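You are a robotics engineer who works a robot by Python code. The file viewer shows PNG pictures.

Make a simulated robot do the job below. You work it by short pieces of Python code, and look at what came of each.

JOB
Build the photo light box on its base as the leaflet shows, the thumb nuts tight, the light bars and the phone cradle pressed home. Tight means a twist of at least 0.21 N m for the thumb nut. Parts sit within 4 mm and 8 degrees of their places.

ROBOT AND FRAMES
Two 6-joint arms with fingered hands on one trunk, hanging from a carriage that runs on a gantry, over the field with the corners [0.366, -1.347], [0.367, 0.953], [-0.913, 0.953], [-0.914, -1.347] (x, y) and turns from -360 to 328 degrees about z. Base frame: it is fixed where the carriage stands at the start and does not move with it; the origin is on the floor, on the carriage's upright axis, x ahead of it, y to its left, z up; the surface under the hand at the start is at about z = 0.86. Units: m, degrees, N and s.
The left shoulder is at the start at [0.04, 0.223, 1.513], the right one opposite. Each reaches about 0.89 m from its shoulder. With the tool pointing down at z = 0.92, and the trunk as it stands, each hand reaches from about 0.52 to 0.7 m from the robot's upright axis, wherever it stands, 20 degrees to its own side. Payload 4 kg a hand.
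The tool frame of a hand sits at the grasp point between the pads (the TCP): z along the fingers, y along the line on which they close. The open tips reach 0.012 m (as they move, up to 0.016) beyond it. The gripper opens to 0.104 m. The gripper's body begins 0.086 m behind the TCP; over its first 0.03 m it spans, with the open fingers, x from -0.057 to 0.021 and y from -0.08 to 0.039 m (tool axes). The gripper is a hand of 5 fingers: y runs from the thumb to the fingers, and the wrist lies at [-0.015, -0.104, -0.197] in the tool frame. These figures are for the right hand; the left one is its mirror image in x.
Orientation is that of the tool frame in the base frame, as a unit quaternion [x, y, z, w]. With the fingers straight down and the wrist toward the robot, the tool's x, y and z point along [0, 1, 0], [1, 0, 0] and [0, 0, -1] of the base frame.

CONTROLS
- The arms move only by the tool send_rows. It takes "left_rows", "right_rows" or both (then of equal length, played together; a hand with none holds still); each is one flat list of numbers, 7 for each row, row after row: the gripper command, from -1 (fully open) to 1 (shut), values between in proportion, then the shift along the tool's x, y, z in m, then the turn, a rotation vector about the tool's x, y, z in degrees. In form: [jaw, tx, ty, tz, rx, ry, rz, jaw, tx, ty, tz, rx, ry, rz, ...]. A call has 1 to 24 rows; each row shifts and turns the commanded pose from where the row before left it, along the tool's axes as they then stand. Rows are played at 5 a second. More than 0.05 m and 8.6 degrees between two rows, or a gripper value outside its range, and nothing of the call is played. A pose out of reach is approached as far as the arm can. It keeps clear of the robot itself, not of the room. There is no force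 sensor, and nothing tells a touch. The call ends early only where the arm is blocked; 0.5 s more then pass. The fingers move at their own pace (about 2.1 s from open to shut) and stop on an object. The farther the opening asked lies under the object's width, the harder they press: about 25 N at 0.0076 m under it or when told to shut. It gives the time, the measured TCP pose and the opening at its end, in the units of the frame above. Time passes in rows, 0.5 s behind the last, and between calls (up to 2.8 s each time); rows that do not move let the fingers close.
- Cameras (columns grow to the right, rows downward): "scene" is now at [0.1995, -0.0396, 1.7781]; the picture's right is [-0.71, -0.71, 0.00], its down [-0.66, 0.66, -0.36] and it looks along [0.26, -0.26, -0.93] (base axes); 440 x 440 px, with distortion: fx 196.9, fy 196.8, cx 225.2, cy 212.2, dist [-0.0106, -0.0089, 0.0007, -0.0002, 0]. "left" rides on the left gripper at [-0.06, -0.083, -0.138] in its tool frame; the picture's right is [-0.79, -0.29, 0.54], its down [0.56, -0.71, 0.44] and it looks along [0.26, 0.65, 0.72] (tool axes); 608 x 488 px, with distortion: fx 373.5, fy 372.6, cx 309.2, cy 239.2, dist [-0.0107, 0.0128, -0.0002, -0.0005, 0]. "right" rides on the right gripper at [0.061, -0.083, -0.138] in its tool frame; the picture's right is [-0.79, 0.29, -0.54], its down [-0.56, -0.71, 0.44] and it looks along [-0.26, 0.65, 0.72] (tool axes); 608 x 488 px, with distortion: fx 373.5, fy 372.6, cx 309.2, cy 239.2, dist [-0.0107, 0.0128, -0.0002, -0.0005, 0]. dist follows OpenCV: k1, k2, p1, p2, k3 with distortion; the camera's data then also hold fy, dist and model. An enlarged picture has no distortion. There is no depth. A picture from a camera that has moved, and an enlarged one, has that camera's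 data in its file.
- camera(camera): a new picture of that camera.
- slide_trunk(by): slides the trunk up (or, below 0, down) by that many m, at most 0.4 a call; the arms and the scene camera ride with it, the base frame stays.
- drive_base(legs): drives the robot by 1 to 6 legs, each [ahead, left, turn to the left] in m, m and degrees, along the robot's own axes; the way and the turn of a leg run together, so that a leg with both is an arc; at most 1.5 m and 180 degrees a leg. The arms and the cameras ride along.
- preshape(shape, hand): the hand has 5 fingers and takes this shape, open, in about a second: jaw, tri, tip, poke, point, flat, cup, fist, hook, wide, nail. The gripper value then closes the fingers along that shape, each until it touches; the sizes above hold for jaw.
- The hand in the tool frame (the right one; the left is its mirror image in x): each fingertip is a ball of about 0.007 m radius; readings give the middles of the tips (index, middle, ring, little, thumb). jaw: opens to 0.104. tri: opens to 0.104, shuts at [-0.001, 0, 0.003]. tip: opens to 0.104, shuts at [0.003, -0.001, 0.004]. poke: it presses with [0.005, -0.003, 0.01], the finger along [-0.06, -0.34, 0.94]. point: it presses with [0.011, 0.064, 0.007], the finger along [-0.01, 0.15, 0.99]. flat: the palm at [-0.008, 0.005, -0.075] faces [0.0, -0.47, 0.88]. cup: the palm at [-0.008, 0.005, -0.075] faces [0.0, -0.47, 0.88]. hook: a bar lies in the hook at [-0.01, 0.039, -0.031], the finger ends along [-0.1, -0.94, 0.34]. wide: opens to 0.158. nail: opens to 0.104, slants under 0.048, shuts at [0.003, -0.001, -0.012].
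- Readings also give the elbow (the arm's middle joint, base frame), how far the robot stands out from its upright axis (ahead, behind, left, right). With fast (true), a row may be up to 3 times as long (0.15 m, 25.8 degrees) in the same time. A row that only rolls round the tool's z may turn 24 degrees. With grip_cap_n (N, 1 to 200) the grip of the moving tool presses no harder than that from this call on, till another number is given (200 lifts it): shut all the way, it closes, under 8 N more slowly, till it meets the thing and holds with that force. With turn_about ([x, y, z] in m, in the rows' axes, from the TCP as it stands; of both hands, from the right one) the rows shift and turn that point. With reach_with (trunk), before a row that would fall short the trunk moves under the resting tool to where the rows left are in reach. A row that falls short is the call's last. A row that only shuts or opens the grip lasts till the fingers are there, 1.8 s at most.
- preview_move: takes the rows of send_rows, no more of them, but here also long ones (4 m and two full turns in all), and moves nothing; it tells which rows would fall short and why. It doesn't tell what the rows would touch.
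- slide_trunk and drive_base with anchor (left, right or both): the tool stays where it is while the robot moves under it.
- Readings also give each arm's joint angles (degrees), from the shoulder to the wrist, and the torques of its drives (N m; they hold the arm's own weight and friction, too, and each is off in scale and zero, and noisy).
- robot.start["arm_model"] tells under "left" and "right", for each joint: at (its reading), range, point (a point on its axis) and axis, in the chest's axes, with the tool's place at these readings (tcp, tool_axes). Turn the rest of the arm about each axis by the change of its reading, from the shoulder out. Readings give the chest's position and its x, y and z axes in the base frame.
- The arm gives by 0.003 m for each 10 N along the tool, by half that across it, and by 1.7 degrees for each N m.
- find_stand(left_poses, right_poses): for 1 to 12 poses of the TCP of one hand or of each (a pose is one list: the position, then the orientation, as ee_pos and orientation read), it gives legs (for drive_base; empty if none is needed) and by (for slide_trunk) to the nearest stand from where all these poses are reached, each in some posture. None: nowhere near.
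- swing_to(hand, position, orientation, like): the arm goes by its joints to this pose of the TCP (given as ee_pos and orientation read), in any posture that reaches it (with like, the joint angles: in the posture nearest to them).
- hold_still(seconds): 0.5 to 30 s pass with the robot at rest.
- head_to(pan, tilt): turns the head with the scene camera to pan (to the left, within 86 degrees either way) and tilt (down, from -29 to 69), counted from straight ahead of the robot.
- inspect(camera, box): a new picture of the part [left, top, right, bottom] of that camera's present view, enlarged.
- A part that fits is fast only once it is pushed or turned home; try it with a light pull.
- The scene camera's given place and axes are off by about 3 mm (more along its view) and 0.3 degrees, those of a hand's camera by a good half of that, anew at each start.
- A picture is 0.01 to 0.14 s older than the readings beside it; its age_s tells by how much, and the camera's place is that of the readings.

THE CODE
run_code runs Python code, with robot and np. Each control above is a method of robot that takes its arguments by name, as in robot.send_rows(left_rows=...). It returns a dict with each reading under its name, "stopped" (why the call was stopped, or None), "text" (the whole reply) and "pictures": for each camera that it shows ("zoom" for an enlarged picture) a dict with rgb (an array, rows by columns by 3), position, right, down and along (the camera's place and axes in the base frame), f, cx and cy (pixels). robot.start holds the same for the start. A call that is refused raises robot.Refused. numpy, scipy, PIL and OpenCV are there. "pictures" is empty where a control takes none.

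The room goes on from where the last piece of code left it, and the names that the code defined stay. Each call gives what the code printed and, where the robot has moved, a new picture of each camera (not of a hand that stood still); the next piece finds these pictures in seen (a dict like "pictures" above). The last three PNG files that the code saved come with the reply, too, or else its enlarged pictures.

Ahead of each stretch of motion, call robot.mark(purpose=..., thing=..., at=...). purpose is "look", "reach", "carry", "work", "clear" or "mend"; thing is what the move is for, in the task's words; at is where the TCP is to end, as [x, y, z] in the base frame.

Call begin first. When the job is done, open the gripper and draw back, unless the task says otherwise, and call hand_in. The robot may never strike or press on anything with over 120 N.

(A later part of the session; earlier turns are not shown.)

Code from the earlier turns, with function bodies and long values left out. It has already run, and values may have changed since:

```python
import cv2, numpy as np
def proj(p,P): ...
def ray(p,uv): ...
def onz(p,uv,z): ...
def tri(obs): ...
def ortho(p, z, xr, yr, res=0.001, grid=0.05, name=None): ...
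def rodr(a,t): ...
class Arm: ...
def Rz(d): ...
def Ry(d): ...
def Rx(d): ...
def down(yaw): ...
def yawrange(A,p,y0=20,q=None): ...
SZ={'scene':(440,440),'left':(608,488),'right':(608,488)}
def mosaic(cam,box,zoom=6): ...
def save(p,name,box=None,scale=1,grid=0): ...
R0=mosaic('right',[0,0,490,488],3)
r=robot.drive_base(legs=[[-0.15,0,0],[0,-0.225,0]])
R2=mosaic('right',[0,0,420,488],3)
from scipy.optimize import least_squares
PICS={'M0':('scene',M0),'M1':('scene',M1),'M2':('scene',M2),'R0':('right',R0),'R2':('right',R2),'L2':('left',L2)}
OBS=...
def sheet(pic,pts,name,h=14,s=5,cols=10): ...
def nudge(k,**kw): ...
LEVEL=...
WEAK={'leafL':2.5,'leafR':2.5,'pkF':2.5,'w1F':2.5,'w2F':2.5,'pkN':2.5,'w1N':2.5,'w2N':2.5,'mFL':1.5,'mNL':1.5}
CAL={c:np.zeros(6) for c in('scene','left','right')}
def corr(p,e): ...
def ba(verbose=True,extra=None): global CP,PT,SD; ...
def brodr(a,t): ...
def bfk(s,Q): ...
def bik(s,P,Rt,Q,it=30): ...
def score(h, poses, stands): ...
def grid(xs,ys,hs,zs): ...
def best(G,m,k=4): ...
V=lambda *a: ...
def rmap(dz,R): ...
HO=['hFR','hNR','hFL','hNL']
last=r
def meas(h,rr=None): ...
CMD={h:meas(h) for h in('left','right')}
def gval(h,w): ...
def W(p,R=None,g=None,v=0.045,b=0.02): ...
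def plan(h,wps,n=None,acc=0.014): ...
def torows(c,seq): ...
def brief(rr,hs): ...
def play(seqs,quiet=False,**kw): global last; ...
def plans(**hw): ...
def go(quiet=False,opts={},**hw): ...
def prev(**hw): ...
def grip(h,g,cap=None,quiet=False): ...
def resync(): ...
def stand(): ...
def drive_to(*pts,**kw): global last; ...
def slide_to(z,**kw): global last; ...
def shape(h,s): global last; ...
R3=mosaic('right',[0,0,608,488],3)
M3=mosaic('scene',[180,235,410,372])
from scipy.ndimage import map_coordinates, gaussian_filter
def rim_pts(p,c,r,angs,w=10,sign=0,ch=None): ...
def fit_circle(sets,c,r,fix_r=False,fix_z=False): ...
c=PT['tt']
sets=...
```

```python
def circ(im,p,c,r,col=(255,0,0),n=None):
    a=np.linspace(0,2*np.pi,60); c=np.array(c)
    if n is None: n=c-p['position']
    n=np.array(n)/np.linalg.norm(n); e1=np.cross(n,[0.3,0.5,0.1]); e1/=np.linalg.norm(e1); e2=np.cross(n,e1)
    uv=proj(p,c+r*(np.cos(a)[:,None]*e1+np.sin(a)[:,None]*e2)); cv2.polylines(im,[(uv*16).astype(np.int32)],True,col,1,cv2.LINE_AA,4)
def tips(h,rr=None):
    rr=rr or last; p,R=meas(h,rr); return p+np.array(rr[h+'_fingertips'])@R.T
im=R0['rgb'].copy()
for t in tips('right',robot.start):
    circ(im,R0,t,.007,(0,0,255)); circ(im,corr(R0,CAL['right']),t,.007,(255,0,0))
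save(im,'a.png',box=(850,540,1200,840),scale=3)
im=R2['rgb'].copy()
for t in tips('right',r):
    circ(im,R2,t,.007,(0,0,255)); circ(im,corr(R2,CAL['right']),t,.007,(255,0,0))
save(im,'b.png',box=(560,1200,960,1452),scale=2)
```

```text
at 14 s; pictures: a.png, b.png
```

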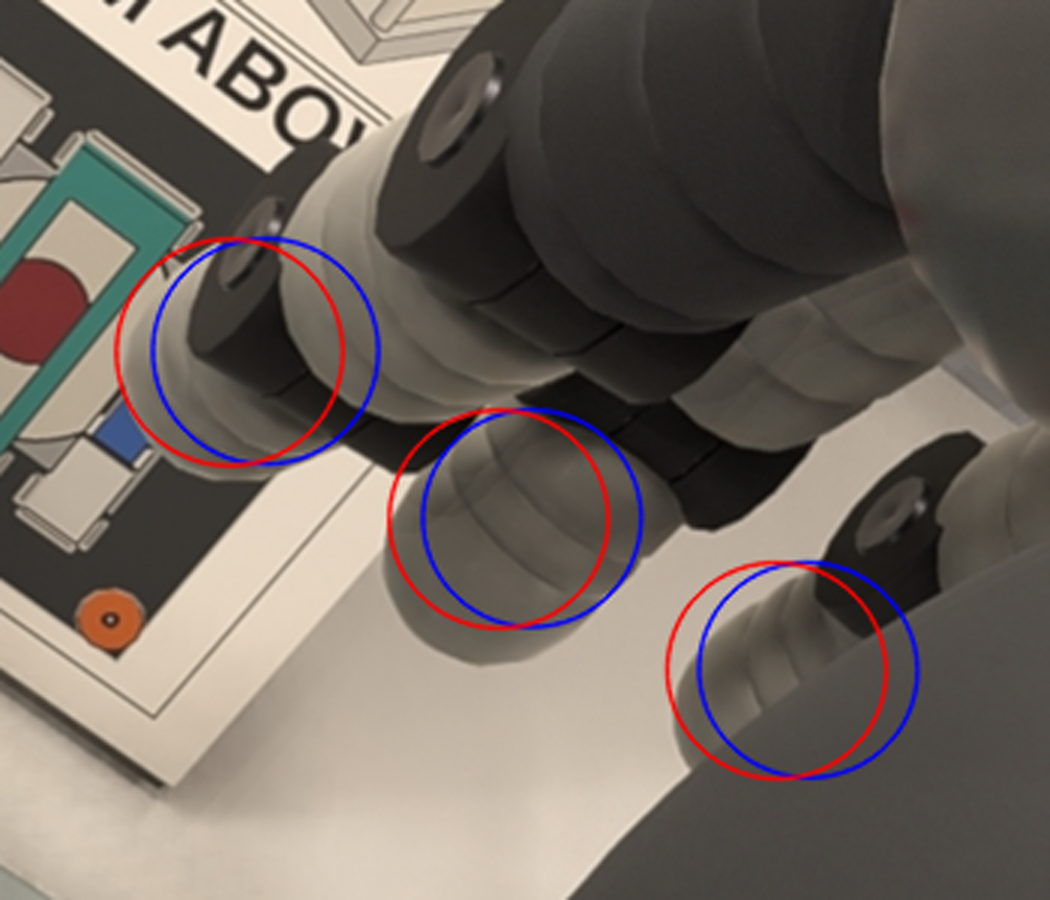

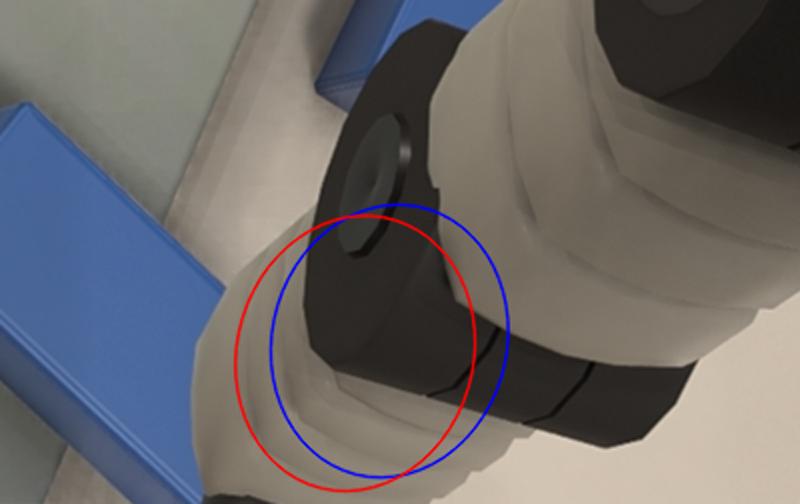

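```python
robot.mark(purpose='reach',thing='turntable',at=[0.4522,-0.2325,0.8845])
go(right=[W((0.4522,-0.2325,0.925),down(0),g=gval('right',0.138)),W((0.4522,-0.2325,0.8845),v=0.015)])
print(last['right_fingertips']); print(tips('right'))
```

```text
["right joints allow a turn about the tool's z of: [30.0, -90.0]"]
right t 15.4 p [ 0.454  -0.2329  0.8839] err mm [ 1.8 -0.4 -0.6] deg [0. 0. 0.] open 0.1387 q [7.3, -5.9, 0.0, 69.7, -7.9, -40.2, 3.0] tq [7.61, -0.6, -0.4, 7.6, -0.77, 1.21, 0.01]
[[0.0129, 0.0752, -0.0079], [-0.0098, 0.0764, -0.0075], [-0.0328, 0.0763, -0.0114], [-0.0578, 0.0691, -0.0288], [0.0002, -0.0768, -0.0086]]
[[ 0.5292 -0.22    0.8918]
 [ 0.5304 -0.2427  0.8914]
 [ 0.5303 -0.2657  0.8953]
 [ 0.5231 -0.2907  0.9127]
 [ 0.3772 -0.2327  0.8925]]
at 15 s; pictures: scene, right
```

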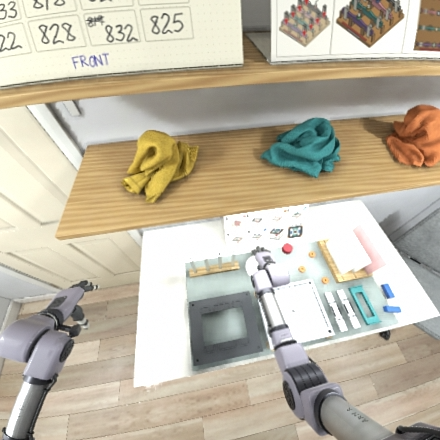

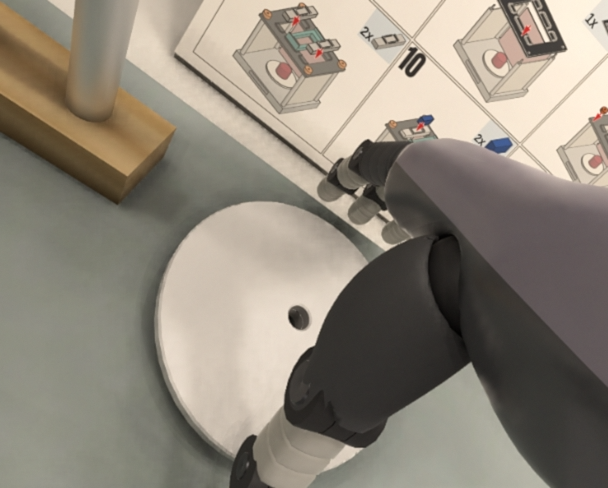

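```python
def shot(cam,box,zoom=3):
    return corr(mosaic(cam,box,zoom),CAL[cam])
def look(cam,P,zoom=4):
    # enlarged picture round the 3D point P
    p=robot.camera(camera=cam)['pictures'][cam]; u,v=proj(p,P); Wd,H=SZ[cam]; bw,bh=Wd/zoom,H/zoom
    l=int(np.clip(u-bw/2,0,Wd-bw)); t=int(np.clip(v-bh/2,0,H-bh))
    return robot.inspect(camera=cam,box=[l,t,int(l+bw),int(t+bh)])['pictures']['zoom']
def cc(cam,p): return corr(p,CAL[cam])
Z4=look('right',PT['tt'],6); z=cc('right',Z4)
c0=V(.452,-.232,.887)
for _ in range(2):
    x,e=fit_circle([(z,rim_pts(z,c0,.0053,np.arange(0,360,8),25,1))],c0,.0053,fix_z=True); c0=x[:3]
print(x,e, 'tcp',meas('right')[0]); PICS['R4']=('right',Z4); OBS['R4']=dict(tt=tuple(proj(z,c0+V(0,0,.0005))))
d=c0-meas('right')[0]
robot.mark(purpose='reach',thing='turntable',at=[0.452,-0.2325,0.882])
go(right=[W(CMD['right'][0]+V(d[0],d[1]-0.0005,-0.0022),g=gval('right',0.132))])
grip('right',1,12); print(tips('right'))
```

```text
[ 0.4525 -0.2294  0.8888  0.0055] 0.009770319137721549 tcp [ 0.454  -0.2329  0.8839]
["right joints allow a turn about the tool's z of: [30.0, -90.0]"]
right t 16.1 p [ 0.4524 -0.2296  0.8821] err mm [ 1.7 -0.1 -0.2] deg [ 0.2  0.  -0. ] open 0.1339 q [7.1, -6.3, 0.0, 69.4, -8.4, -39.8, 3.3] tq [8.06, -0.54, -0.5, 7.88, -0.69, 1.09, -0.04]
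["right joints allow a turn about the tool's z of: [30.0, -90.0]"]
right t 17.6 p [ 0.4522 -0.2292  0.8831] err mm [1.5 0.3 0.8] deg [ 0.2  0.  -0. ] open 0.1128 q [7.1, -6.3, 0.0, 69.6, -8.4, -39.9, 3.3] tq [7.46, -0.98, -0.45, 5.87, -0.74, 0.82, 0.01]
[[ 0.5157 -0.2173  0.8835]
 [ 0.5187 -0.2399  0.8824]
 [ 0.5121 -0.2606  0.8826]
 [ 0.5063 -0.2851  0.9007]
 [ 0.3895 -0.2291  0.8839]]
at 18 s; pictures: scene, right, 115_zoom.png
```

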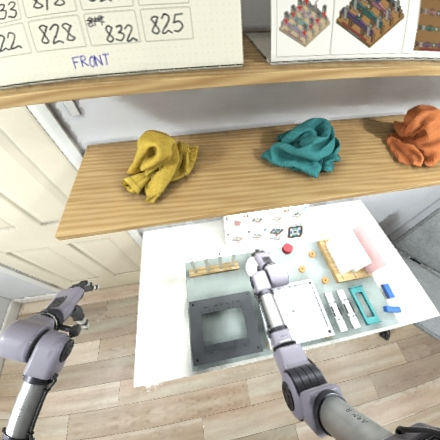

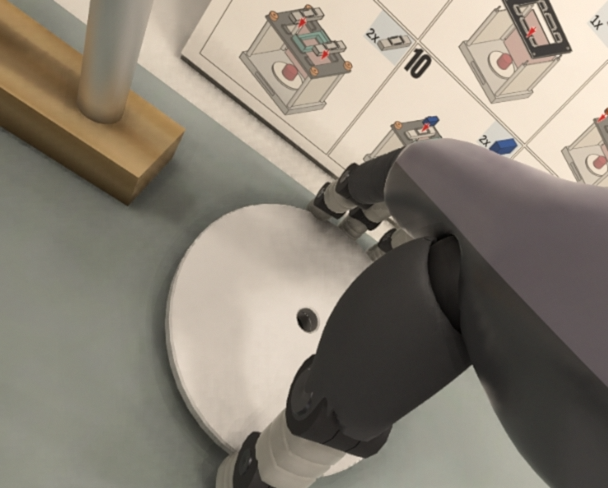

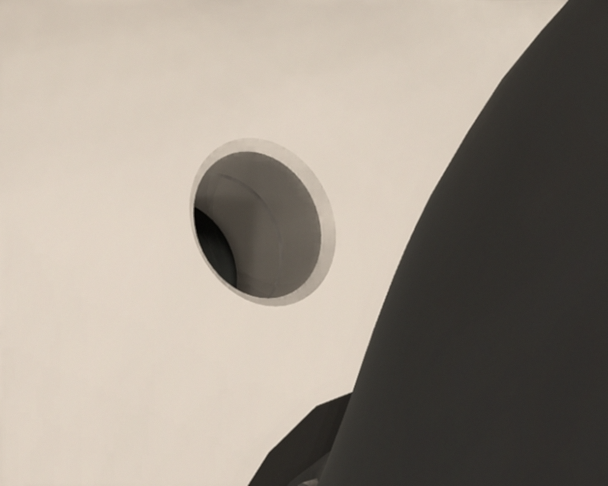

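```python
def fit_circle(sets,c,r,fix_r=False,fix_z=False):
    x0=np.r_[c,r]; free=np.array([1,1,not fix_z,not fix_r],bool)
    def full(y): x=x0.copy(); x[free]=y; return x
    def f(y):
        x=full(y); return np.concatenate([np.linalg.norm(onz(p,uv,x[2])[:,:2]-x[:2],axis=1)-x[3] for p,uv in sets])*1000
    s=least_squares(f,x0[free],loss='soft_l1',f_scale=0.2,x_scale=0.001); return full(s.x),np.median(np.abs(s.fun))
def find_circle(p,c,r,w,sign,angs=np.arange(0,360,8),ch=None,**kw):
    c=np.array(c,float)
    for ww in(w,max(3,w/2)):
        x,e=fit_circle([(p,rim_pts(p,c,r,angs,ww,sign,ch))],c,r,fix_z=True,**kw); c=x[:3]; r=x[3]
    return x,e
print(find_circle(z,(.452,-.232,.887),.0053,25,1))
robot.mark(purpose='carry',thing='turntable',at=[0.30,-0.345,0.955])
p=CMD['right'][0]
go(right=[W(p+V(0,0,0.02),v=0.015),W(p+V(0,0,0.075),b=0.035),W((0.30,-0.345,0.955))]); print(last['right_fingertips'])
R5=mosaic('right',[0,100,400,488],3); save(R5,'a.png',grid=100)
```

```text
(array([ 0.4536, -0.2301,  0.887 ,  0.0056]), np.float64(0.009291479708445523))
["right joints allow a turn about the tool's z of: [140.0, -120.0]"]
right t 20.7 p [ 0.3016 -0.3439  0.9536] err mm [ 1.6  1.1 -1.4] deg [ 0.2  0.  -0. ] open 0.1115 q [-21.3, 13.6, 0.0, 109.3, 9.3, -50.7, 5.7] tq [2.28, 3.41, -0.3, 7.45, -0.82, 1.35, 0.1]
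[[0.0122, 0.0642, 0.0001], [-0.0107, 0.0665, 0.0007], [-0.0314, 0.0599, 0.0004], [-0.0547, 0.0534, -0.0185], [-0.0006, -0.0627, 0.0001]]
at 21 s; pictures: scene, right, a.png
```

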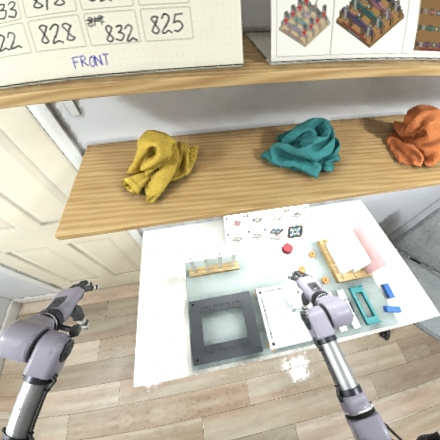

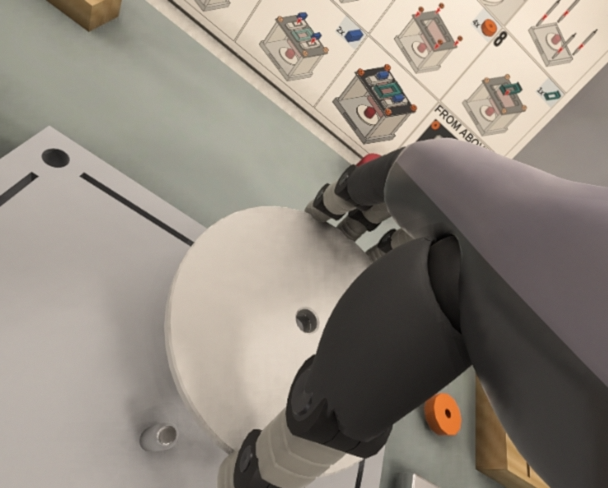

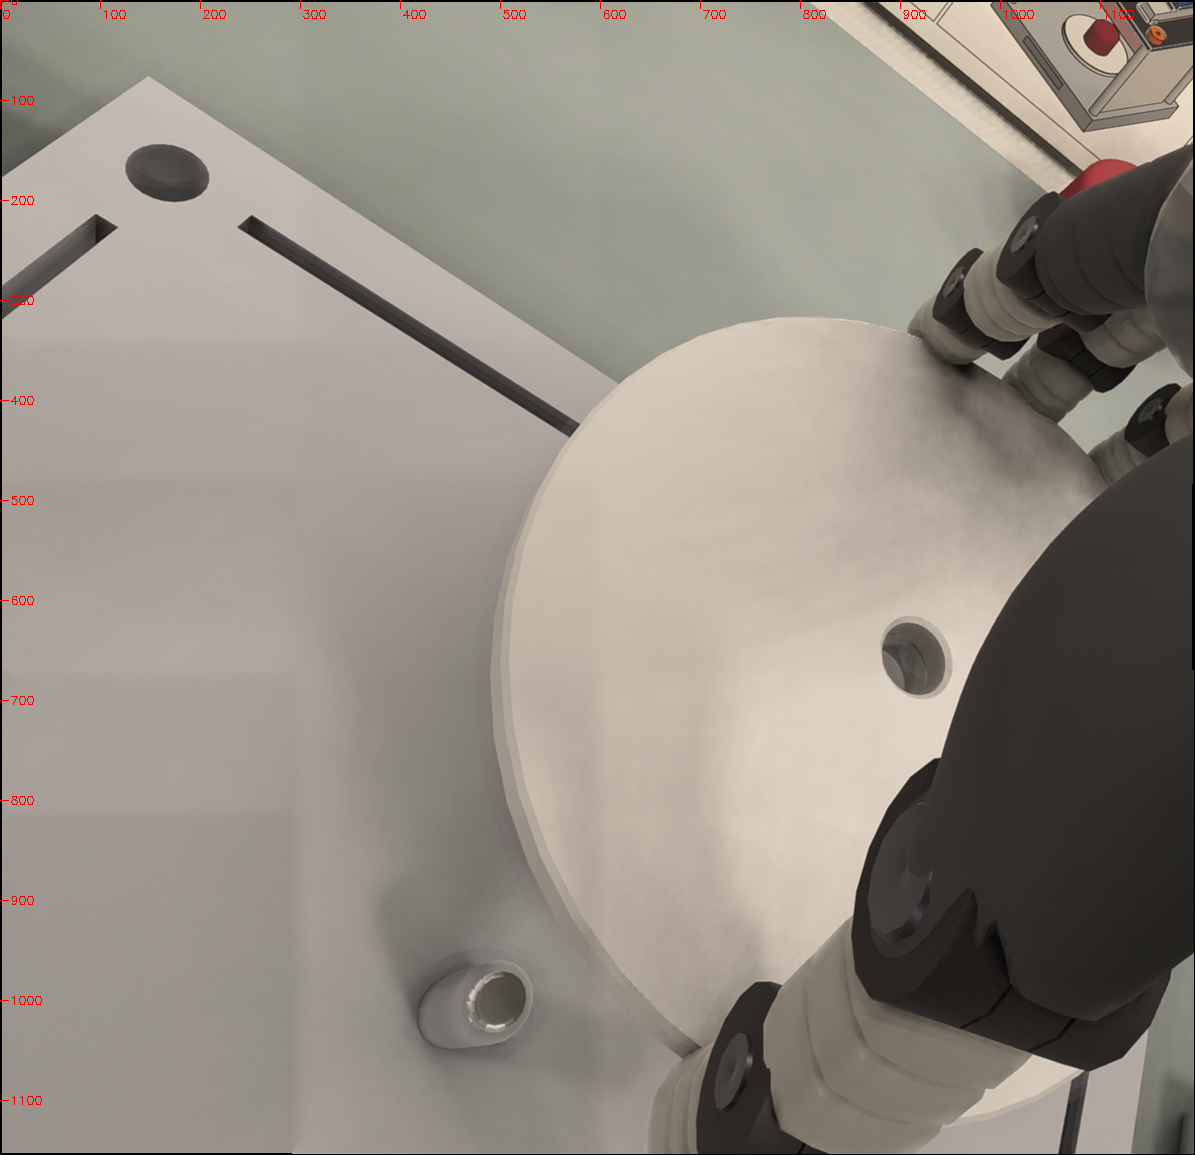

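```python
OBS['R4']=dict(tt=tuple(proj(z,V(0.4536,-0.2301,0.887))))
PICS['R5']=('right',R5); OBS['R5']=dict(hFL=(167.5,172.5),cFL=(148,77),pin=(500.5,999.5))
sheet(R5,OBS['R5'],'a.png',h=50,s=3,cols=3)
ba()
for n in('tt','pin','hFR','hNL','hFL','hNR','rkNRb','nut1'): print(n,PT[n],(SD[n]*1000).round(1))
q=cc('right',R5); tp,tR=meas('right')
for zz in(.003,.004,.005):
    x,e=find_circle(q,tp+V(0,0,zz),.0055,15,1); x2,e2=find_circle(q,V(*x[:3]),.06,12,0,np.arange(15,75,3),fix_r=False) 
    x3,e3=fit_circle([(q,np.vstack([rim_pts(q,x[:3],.06,np.arange(20,75,3),12,0),rim_pts(q,x[:3]-V(0,0,.004),.06,np.arange(90,165,3),6,-1)[:0]]))],x[:3],.06,fix_z=True,fix_r=True)
    print(zz,x-np.r_[tp,0],'rim radius about the hole',np.linalg.norm(onz(q,rim_pts(q,x[:3],.06,np.arange(20,70,8),12,0),x[2])-x[:3],axis=1))
print('pin in this picture',onz(q,OBS['R5']['pin'],PT['pin'][2]))
```

```text
scene t mm [ 0.2052  2.5641 -1.1342] r deg [-0.1972 -0.083  -0.2101] sd [1.4382 1.4029 1.9105] [0.1027 0.0936 0.1045]
left t mm [-0.9464  0.5123  3.5652] r deg [ 0.0586 -0.0121 -0.0833] sd [1.2819 1.2178 2.1927] [0.1355 0.1309 0.1527]
right t mm [2.0243 0.5856 0.9275] r deg [0.0143 0.1152 0.1752] sd [1.4049 1.1901 1.6945] [0.1251 0.1273 0.1216]
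M0 E [ 0.1 -0.2  0. ] [ 0.03  0.01 -0.01] rms 0.39 {}
M1 E [-0.1  0.3  0.1] [-0.02  0.01 -0.02] rms 0.42 {}
M2 E [0.5 0.4 0.1] [-0.01 -0.06  0.01] rms 0.76 {'rkNL': [-3.5, -1.2], 'rkFL': [-3.4, -0.9]}
R0 E [-0.3 -0.4  0.2] [ 0.04 -0.02  0.01] rms 0.71 {}
R2 E [0.4 0.1 0. ] [-0.03  0.05  0.02] rms 1.00 {'w1F': [-2.9, 0.4]}
L2 E [-0.2  0.1  0.5] [ 0.03  0.04 -0.07] rms 1.77 {'rkNL': [3.0, 0.1]}
R3 E [-0.1  0.1  0.2] [0.03 0.01 0.01] rms 1.15 {}
M3 E [-0.3 -0.2 -0.3] [-0.02  0.02  0.  ] rms 0.46 {}
R4 E [ 0.7  1.3 -0.2] [-0.07  0.02 -0.01] rms 0.23 {}
R5 E [-0.1 -0.8 -0.1] [ 0.04 -0.02  0.01] rms 0.23 {}
tt [ 0.453  -0.2326  0.8854] [1.6 1.4 2.4]
pin [ 0.243  -0.3223  0.924 ] [1.4 1.4 2.4]
hFR [ 0.3376 -0.4372  0.8984] [1.5 1.5 1.9]
hNL [ 0.1482 -0.2072  0.8984] [1.4 1.3 1.9]
hFL [ 0.338  -0.2074  0.8984] [1.4 1.3 1.9]
hNR [ 0.1478 -0.4372  0.8984] [1.5 1.5 1.9]
rkNRb [ 0.4578 -0.1429  0.8784] [1.8 1.3 2.8]
nut1 [ 0.4065 -0.433   0.8878] [1.6 1.5 2. ]
0.003 [ 0.0011 -0.0005  0.003   0.0057] rim radius about the hole [0.0582 0.0585 0.0607 0.0585 0.0615 0.0606 0.0617]
0.004 [0.0004 0.0009 0.004  0.0062] rim radius about the hole [0.0627 0.0577 0.0621 0.059  0.0604 0.0613 0.0594]
0.005 [-0.0002  0.0004  0.005   0.0057] rim radius about the hole [0.0604 0.0606 0.0581 0.0586 0.0581 0.062  0.0602]
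pin in this picture [ 0.2424 -0.3229  0.924 ]
at 21 s; pictures: a.png
```

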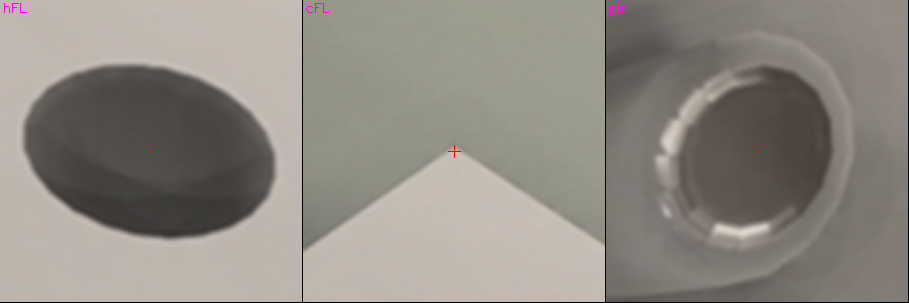

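```python
EP={}
def ba(verbose=True,extra=None):
    global PT,CP,SD
    names=sorted({n for o in OBS.values() for n in o}); pk=list(OBS); cams=['scene','left','right']
    X0=[]
    for n in names:
        ob=[(corr(PICS[k][1],CAL[PICS[k][0]]),OBS[k][n]) for k in pk if n in OBS[k]]
        X0.append(PT[n] if n in PT else tri(ob)[0] if len(ob)>1 else onz(ob[0][0],ob[0][1],0.88))
    ni={n:i for i,n in enumerate(names)}; X0=np.array(X0)
    x=np.r_[np.concatenate([CAL[c] for c in cams]),np.concatenate([EP.get(k,np.zeros(6)) for k in pk]),np.ravel(X0)]
    II={k:[ni[n] for n in OBS[k]] for k in pk}; UV={k:np.array([OBS[k][n] for n in OBS[k]],float) for k in pk}
    SG={k:np.array([WEAK.get(n,1)*(0.6 if PICS[k][0]=='scene' else 1.5*PICS[k][1]['f']/1120) for n in OBS[k]])[:,None] for k in pk}
    def res(x,det=False):
        C=x[:18].reshape(3,6); E=x[18:18+6*len(pk)].reshape(-1,6); X=x[18+6*len(pk):].reshape(-1,3); r=[];D={}
        for i,k in enumerate(pk):
            c,p=PICS[k]; q=corr(p,C[cams.index(c)]+E[i]); e=proj(q,X[II[k]])-UV[k]
            if det: D[k]=(q,dict(zip(OBS[k],e)))
            e=e/SG[k]; r.append((e/(1+e*e/9)**.25).ravel()); r.append(E[i]/np.array([.0008]*3+[np.radians(.1)]*3))
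        r.append(C[0]/np.array([.0025,.0025,.004]+[np.radians(.25)]*3)); r.append((C[1:]/np.array([.0015,.0015,.0022]+[np.radians(.15)]*3)).ravel())
        for g in LEVEL:
            zz=X[[ni[n] for n in g if n in ni],2]; r.append((zz-zz.mean())/0.0002)
        r.append((X-X0).ravel())
        if extra: r.append(np.array(extra({n:X[i] for n,i in ni.items()})))
        return (C,E,X,D) if det else np.concatenate(r)
    for it in range(8):
        r0=res(x); J=np.stack([(res(x+1e-6*e)-r0)/1e-6 for e in np.eye(len(x))],1)
        dx=-np.linalg.solve(J.T@J,J.T@r0); x=x+dx
        if np.abs(dx).max()<3e-5: break
    C,E,X,D=res(x,True); sd=np.sqrt(np.diag(np.linalg.inv(J.T@J)))
    for i,c in enumerate(cams):
        CAL[c]=C[i].copy()
        if verbose: print(c,'t mm',(C[i,:3]*1000).round(1),'r deg',np.degrees(C[i,3:]).round(2),'sd',(sd[6*i:6*i+3]*1000).round(1))
    PT={n:X[i] for n,i in ni.items()}; CP={k:D[k][0] for k in pk}; SD={n:sd[18+6*len(pk)+3*i:][:3] for n,i in ni.items()}
    for i,k in enumerate(pk):
        EP[k]=E[i]
        if verbose: print(k,'E',(E[i,:3]*1000).round(1),np.degrees(E[i,3:]).round(2),'rms %.2f'%np.sqrt(np.mean(np.square(list(D[k][1].values())))),{n:e.round(1).tolist() for n,e in D[k][1].items() if np.abs(e).max()>2.5})
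    print('iters',it+1,'chi2',round(float(r0@r0),1),'n',len(r0)-len(x))
ba()
for n in('tt','pin','hFR','hNL','hFL','hNR','rkNRb','nut1'): print(n,PT[n],(SD[n]*1000).round(1))
q=cc('right',R5); tp,tR=meas('right')
z4=cc('right',Z4); x4,_=find_circle(z4,PT['tt']-V(0,0,.0006),.0056,25,1); print(x4)
hole_z=x4[2]-0.8828
# inner edge of the hole in R5: dark blob
g=R5['rgb'].mean(2); m=(g[600:720,860:970]<150).astype(np.uint8); n,lab,st,cen=cv2.connectedComponentsWithStats(m); j=lab[60,55]
m2=cv2.morphologyEx((lab==j).astype(np.uint8),cv2.MORPH_CLOSE,np.ones((5,5))); cnt=max(cv2.findContours(m2,cv2.RETR_EXTERNAL,cv2.CHAIN_APPROX_NONE)[0],key=len); hull=cv2.convexHull(cnt)[:,0]+[860,600]
xh,e=fit_circle([(q,hull.astype(float))],tp+V(0,0,hole_z),.0055,fix_z=True); print('hole rel tcp',xh-np.r_[tp,0],e)
print('pin in this picture',onz(q,OBS['R5']['pin'],PT['pin'][2]))
```

```text
scene t mm [-0.3  3.  -1.3] r deg [-0.16 -0.08 -0.22] sd [1.4 1.3 1.8]
left t mm [-1.5  0.4  2.1] r deg [ 0.01 -0.12  0.01] sd [1.2 1.2 1.8]
right t mm [2.1 0.2 1.3] r deg [-0.    0.07  0.17] sd [1.2 1.1 1.6]
M0 E [ 0.2 -0.1  0.1] [ 0.02  0.   -0.01] rms 0.38 {}
M1 E [-0.   0.4  0. ] [-0.01  0.   -0.02] rms 0.38 {}
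M2 E [-0.3  0.1  0.1] [-0.02 -0.01 -0.01] rms 0.45 {}
R0 E [-0.3 -0.4  0.2] [ 0.04 -0.02  0.02] rms 0.66 {}
R2 E [ 0.5  0.1 -0.1] [-0.04  0.04  0.03] rms 0.92 {'w1F': [-2.9, 0.4]}
L2 E [-0.4  0.1  0.3] [ 0.01 -0.05  0.  ] rms 0.46 {}
R3 E [-0.2  0.   0.5] [0.   0.   0.02] rms 0.53 {}
M3 E [ 0.  -0.1 -0.3] [-0.01 -0.    0.  ] rms 0.43 {}
R4 E [ 0.8  1.2 -0.2] [-0.06  0.04 -0.01] rms 1.08 {}
R5 E [-0.3 -0.8 -0.3] [ 0.05 -0.03  0.02] rms 0.24 {}
iters 4 chi2 116.1 n 425
tt [ 0.4527 -0.232   0.8869] [1.5 1.2 2.3]
pin [ 0.2431 -0.3217  0.9251] [1.3 1.3 2.3]
hFR [ 0.3378 -0.4369  0.8985] [1.4 1.3 1.8]
hNL [ 0.1484 -0.2069  0.8985] [1.3 1.2 1.8]
hFL [ 0.3382 -0.207   0.8985] [1.3 1.2 1.8]
hNR [ 0.1481 -0.4369  0.8985] [1.4 1.4 1.8]
rkNRb [ 0.4608 -0.1418  0.8719] [1.6 1.2 2.4]
nut1 [ 0.4068 -0.4327  0.8878] [1.5 1.4 1.8]
[ 0.4539 -0.2307  0.8863  0.0056]
hole rel tcp [-0.0022 -0.0042  0.0035  0.0055] 0.026424660085465606
pin in this picture [ 0.2426 -0.3225  0.9251]
at 21 s; pictures: none, as the robot has not moved
```

```python
im=R5['rgb'].copy(); up=(0,0,1)
circ(im,q,xh[:3],.0055,(255,0,0),up); circ(im,q,xh[:3],.06,(255,0,0),up); circ(im,q,xh[:3]-V(0,0,.005),.06,(0,160,0),up)
circ(im,q,onz(q,OBS['R5']['pin'],PT['pin'][2]),.003,(255,0,0),up)
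for t in tips('right'): circ(im,q,t,.007,(0,0,255))
save(im,'a.png',box=(380,250,1200,1150),scale=1.4)
zs=cc('scene',look('scene',tp,6)); im=zs['rgb'].copy(); circ(im,zs,xh[:3],.06,(255,0,0),up); circ(im,zs,PT['pin'],.005,(255,0,0),up); save(im,'b.png',scale=2.5)
```

```text
at 21 s; pictures: a.png, b.png
```

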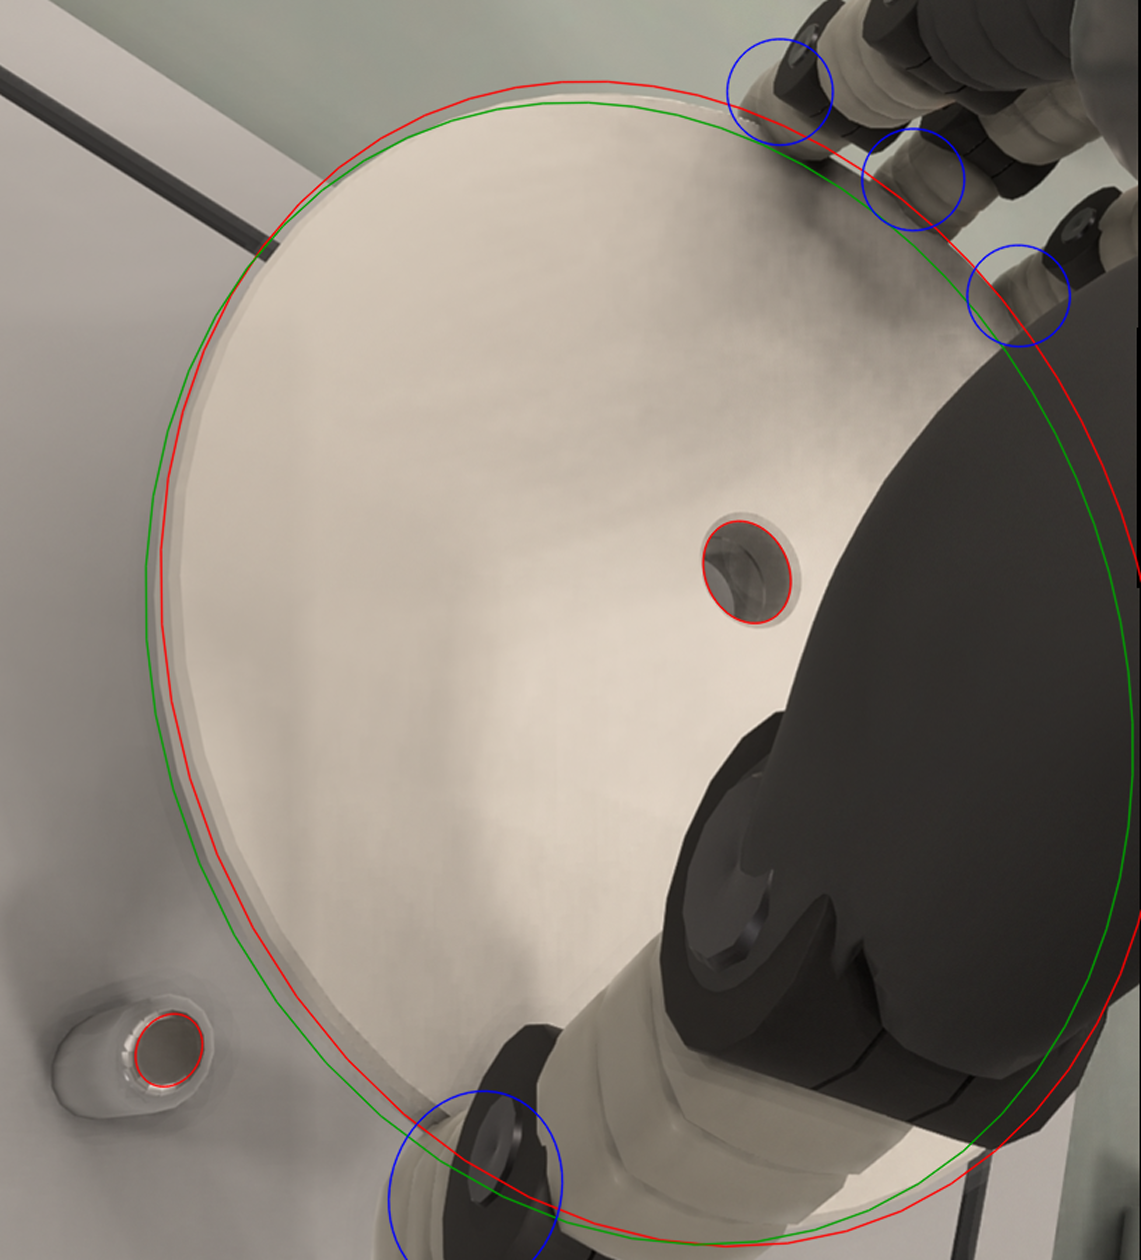

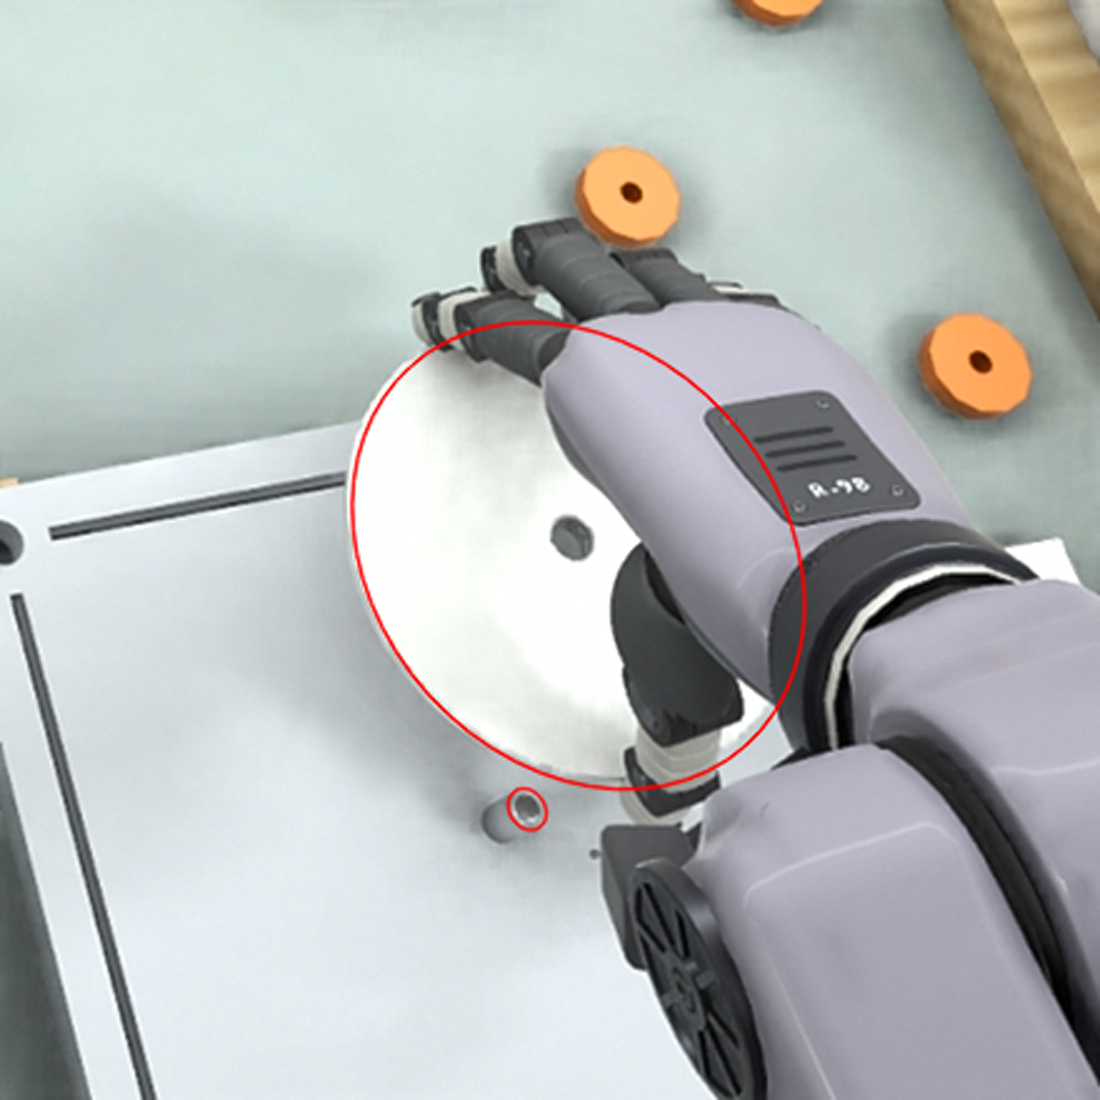

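```python
hp=proj(q,xh[:3]); 
pinq=onz(q,OBS['R5']['pin'],PT['pin'][2])
dpin=proj(zs,pinq)-np.array([527/2.5-.3,809/2.5-.3]); print('scene pin residual px',dpin)
H,e=tri([(q,hp),(zs,np.array([572/2.5-.3,538/2.5-.3])+dpin)]); print('hole',H,e,'rel tcp',H-tp)
A_=rim_pts(q,H,.0595,np.arange(22,70,3),8,0); B_=rim_pts(q,H,.059,np.arange(85,160,3),7,-1)
def f(x):
    c=q['position']+ray(q,hp)*x[0]; n=V(x[1],x[2],1); n/=np.linalg.norm(n); c=c+0.0007*n; out=[]
    for pts,r_ in((A_,.0594),(B_,.0592)):
        d=ray(q,pts); t=((c-q['position'])@n)/(d@n); out.append(np.linalg.norm(q['position']+t[:,None]*d-c,axis=1)-r_)
    return np.concatenate(out)*1000
s=least_squares(f,[np.linalg.norm(H-q['position']),0,0],loss='soft_l1',f_scale=.2); print(q['position']+ray(q,hp)*s.x[0]-tp,np.degrees(s.x[1:]),s.fun.round(1))
```

```text
scene pin residual px [1.4004 0.5294]
hole [ 0.3014 -0.3498  0.9537] [0.00012005289631601434, 0.0001200528963160888] rel tcp [-0.0002 -0.0059  0.0001]
[-0.0008 -0.0053  0.0011] [-0.0862  0.9987] [ 0.5 -0.1 -0.  -0.  -0.1 -0.2 -0.2 -0.1  0.1  0.   0.   0.1  0.   0.2  0.1  0.2 -0.1 -0.1 -0.  -0.1 -0.1 -0.  -0.   0.  -0.   0.   0.  -0.  -0.  -0.  -0.
 -0.   0.   0.   0.   0.   0.   0.   0.1 -0.   0. ]
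at 21 s; pictures: none, as the robot has not moved
```

```python
Hh=tp+V(-.0005,-.0056,.0006); d=pinq-Hh
robot.mark(purpose='carry',thing='turntable',at=[0.243,-0.317,0.914])
p=CMD['right'][0]
go(right=[W(p+V(d[0],d[1],-0.002),b=0.008),W(p+V(d[0],d[1],-0.011),v=0.01)])
R6=mosaic('right',[0,0,608,488],3); q=cc('right',R6); zs=cc('scene',look('scene',meas('right')[0],6))
save(R6,'a.png',scale=0.75,grid=100); save(zs,'b.png',scale=2.5,grid=50)
```

```text
["right joints allow a turn about the tool's z of: [70.0, -130.0]"]
right t 22.2 p [ 0.2429 -0.3166  0.9428] err mm [ 1.4  1.4 -1.2] deg [ 0.2  0.  -0. ] open 0.1121 q [-30.6, 8.5, 0.0, 113.9, 4.6, -46.2, 4.6] tq [0.94, 2.24, -0.19, 7.77, -0.82, 1.12, 0.07]
at 22 s; pictures: scene, right, a.png, b.png
```

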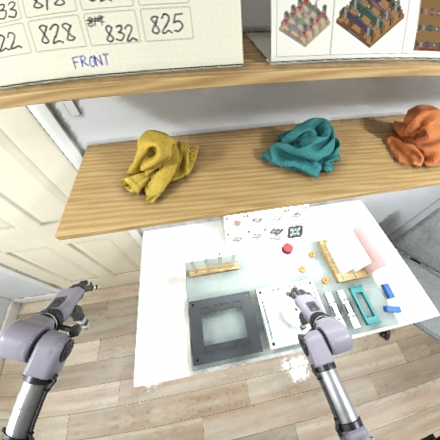

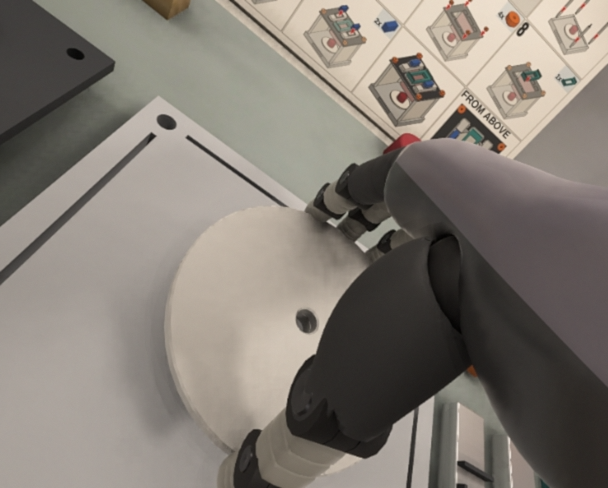

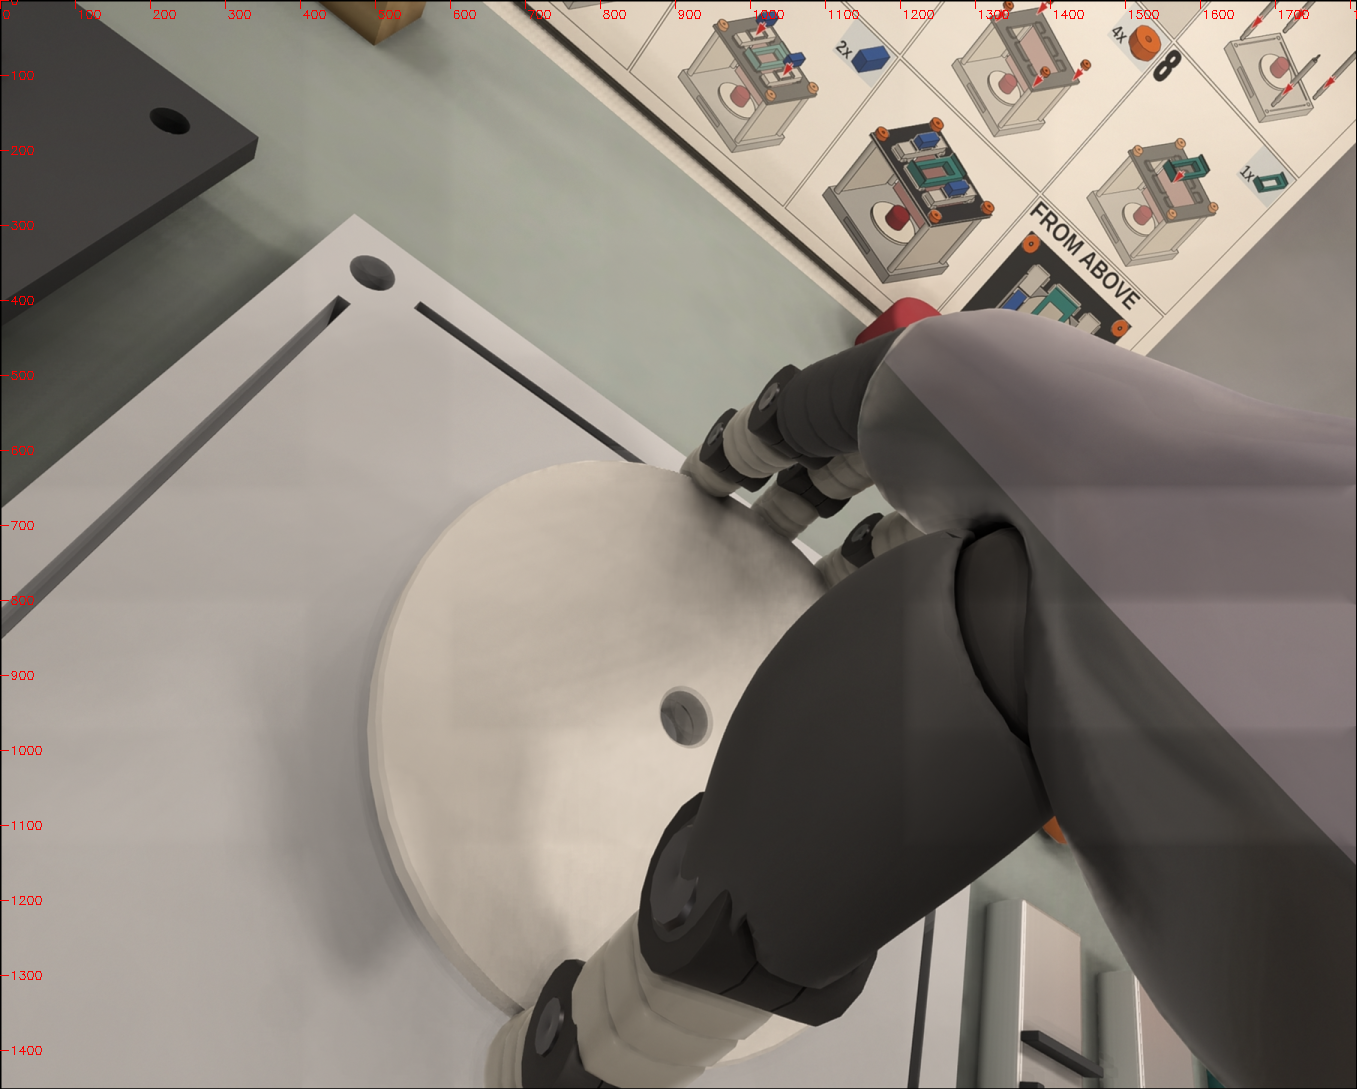

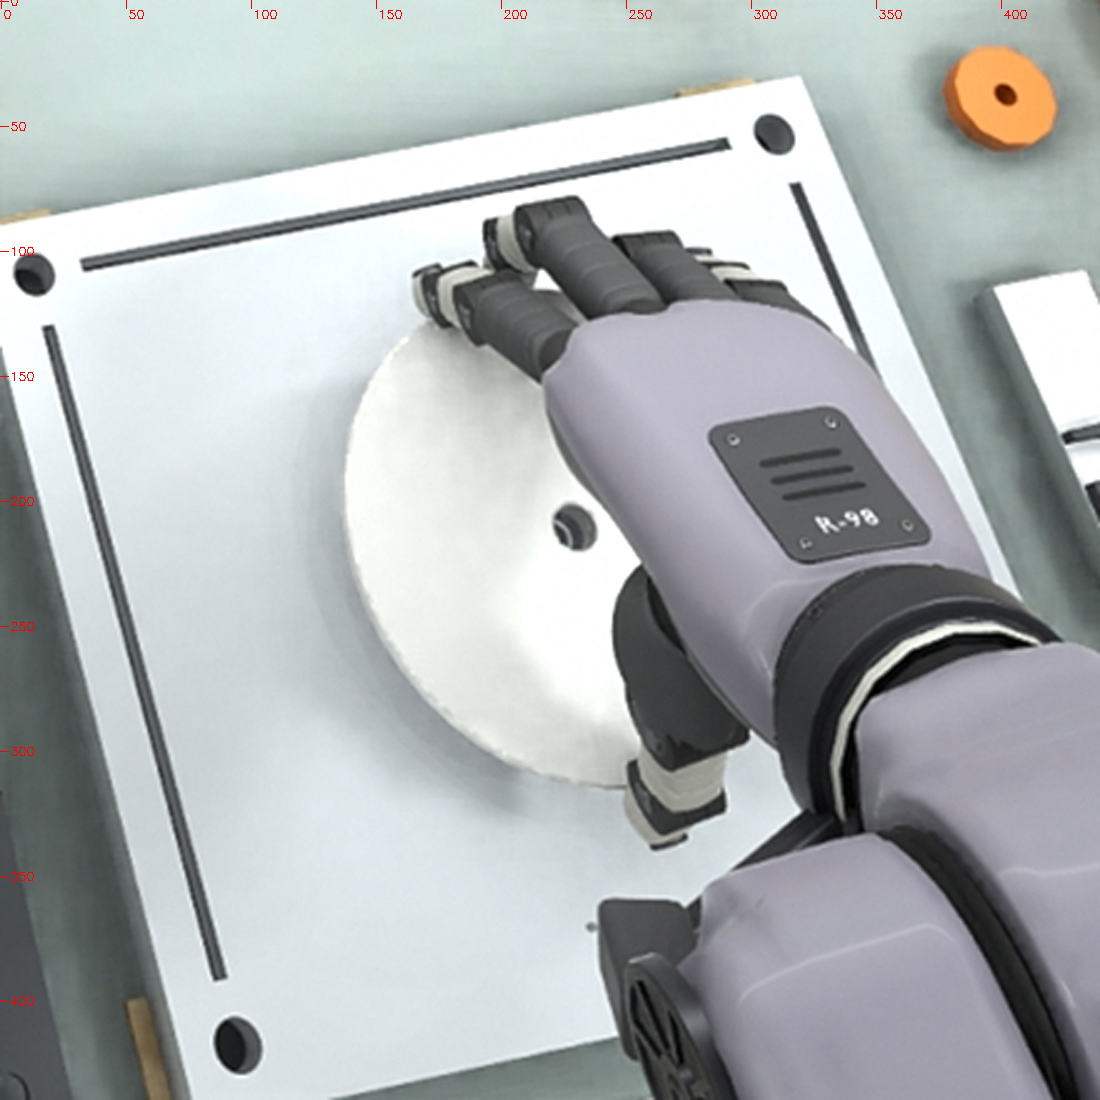

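```python
def reg(p,obs,sig=0.5,st=.001,sr=.12,verbose=True):
    X=np.array([PT[k] if isinstance(k,str) else k for k in obs]); U=np.array(list(obs.values()),float)
    f=lambda e:np.r_[((proj(corr(p,e),X)-U)/sig).ravel(),e/np.array([st]*3+[np.radians(sr)]*3)]
    s=least_squares(f,np.zeros(6),x_scale=.001)
    if verbose: print('reg t',(s.x[:3]*1000).round(1),'r',np.degrees(s.x[3:]).round(2),'res',(s.fun[:-6]*sig).round(1))
    return corr(p,s.x)
def un(uv,scale,org=(0,0)): return (np.array(uv,float)+.5)/scale-.5+np.array(org)
zs2=reg(zs,dict(hFL=un((34,275),2.5),hFR=un((774,134),2.5),hNL=un((237,1045),2.5),cFR=un((800,75),2.5)))
o6=dict(hFL=un((372.5,272.5),.75),cFL=un((354,213.5),.75),lFR=un((170,121),.75),kFR=un((258,137),.75),rkNRb=un((374,44),.75))
q2=reg(q,o6,1.5)
PICS['R6']=('right',R6); OBS['R6']={k:tuple(v) for k,v in o6.items()}
hp6=hp+np.array([R6['cx']-R5['cx'],R6['cy']-R5['cy']]); print(hp6,R6['f'],R5['f'],un((684,718),.75))
H,e=tri([(q2,un((684,718),.75)),(zs2,un((575,526),2.5))]); print('hole',H,e,'pin',PT['pin'],'base centre',np.mean([PT[k] for k in HO],0))
```

```text
reg t [0.2 0.  0.3] r [-0.01  0.01  0.06] res [-0.1 -0.3 -0.2 -0.   0.2 -0.1  0.   0.4]
reg t [-0.1 -1.   0.4] r [-0.06 -0.06 -0.04] res [ 0.2 -0.5  0.5 -0.3  0.6 -1.2 -0.  -0.1 -1.9  2.4]
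[912.6945 955.7572] 1109.2 1110.3 [912.1667 957.5   ]
hole [ 0.2431 -0.3215  0.9438] [8.464130631015967e-05, 8.464130631009891e-05] pin [ 0.2431 -0.3217  0.9251] base centre [ 0.2431 -0.3219  0.8985]
at 22 s; pictures: none, as the robot has not moved
```

```python
p=CMD['right'][0]
go(right=[W(p+V(0,-0.0003,-0.010),v=0.004),W(p+V(0,-0.0003,-0.0305),v=0.008)])
z=look('right',meas('right')[0],3); save(z,'a.png')
```

```text
["right joints allow a turn about the tool's z of: [150.0, -130.0]"]
right t 23.9 p [ 0.2418 -0.3185  0.9128] err mm [ 0.3 -0.2 -0.7] deg [ 0.2  0.  -0. ] open 0.1104 q [-29.2, 7.6, 0.0, 107.6, 4.8, -41.4, 3.3] tq [0.65, 1.46, -0.3, 6.82, -0.83, 1.02, -0.06]
at 24 s; pictures: scene, right, a.png
```

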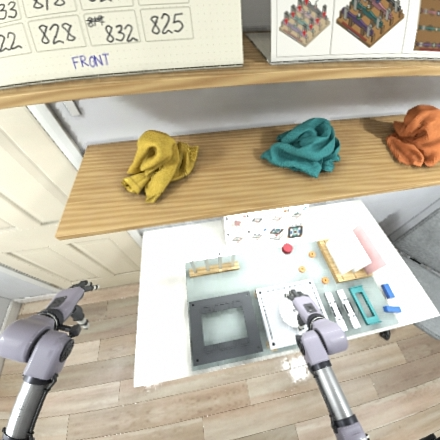

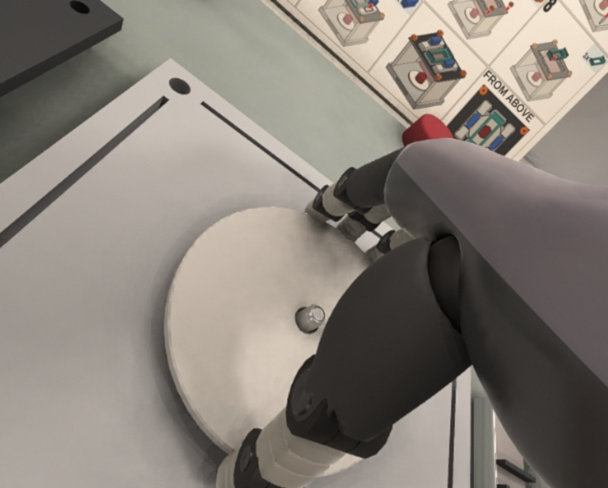

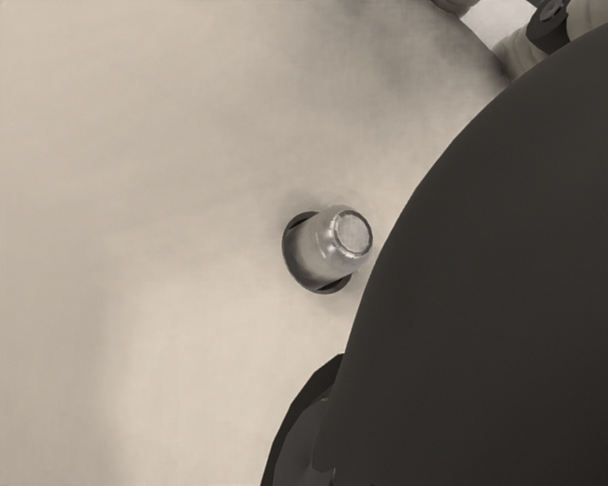

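```python
def cyl_sil(p,c,r,z0,z1):
    a=np.linspace(0,2*np.pi,120,endpoint=False); P=np.array([[c[0]+r*np.cos(t),c[1]+r*np.sin(t),zz] for zz in(z0,z1) for t in a]); return proj(p,P)
def support(pts,dirs): return (pts@dirs.T).max(0)
def red_mask(p,c,h=130):
    u,v=proj(p,c); im=p['rgb'].astype(float); m=((im[...,0]>1.45*im[...,1])&(im[...,2]>0.85*im[...,1])&(im[...,0]>40)).astype(np.uint8)
    n,lab,st,cen=cv2.connectedComponentsWithStats(m); j=lab[int(v),int(u)]; ys,xs=np.nonzero(lab==j); return np.c_[xs,ys].astype(float)
dirs=np.array([[np.cos(t),np.sin(t)] for t in np.linspace(0,2*np.pi,24,endpoint=False)])
ms=[(CP[k],support(red_mask(CP[k],V(.512,-.398,.89)),dirs)+.3,s_) for k,s_ in(('M0',1),('M2',1),('M3',1),('R0',1))]
f=lambda x:np.concatenate([(support(cyl_sil(p,x[:2],x[2],x[3],x[4]),dirs)-m) for p,m,s_ in ms])
s=least_squares(f,[.512,-.398,.0235,.872,.903],x_scale=.001,loss='soft_l1'); print(s.x,np.abs(s.fun).mean()); RED=s.x
```

```text
[ 0.517  -0.399   0.0237  0.8733  0.9   ] 0.2737896494711212
at 24 s; pictures: none, as the robot has not moved
```

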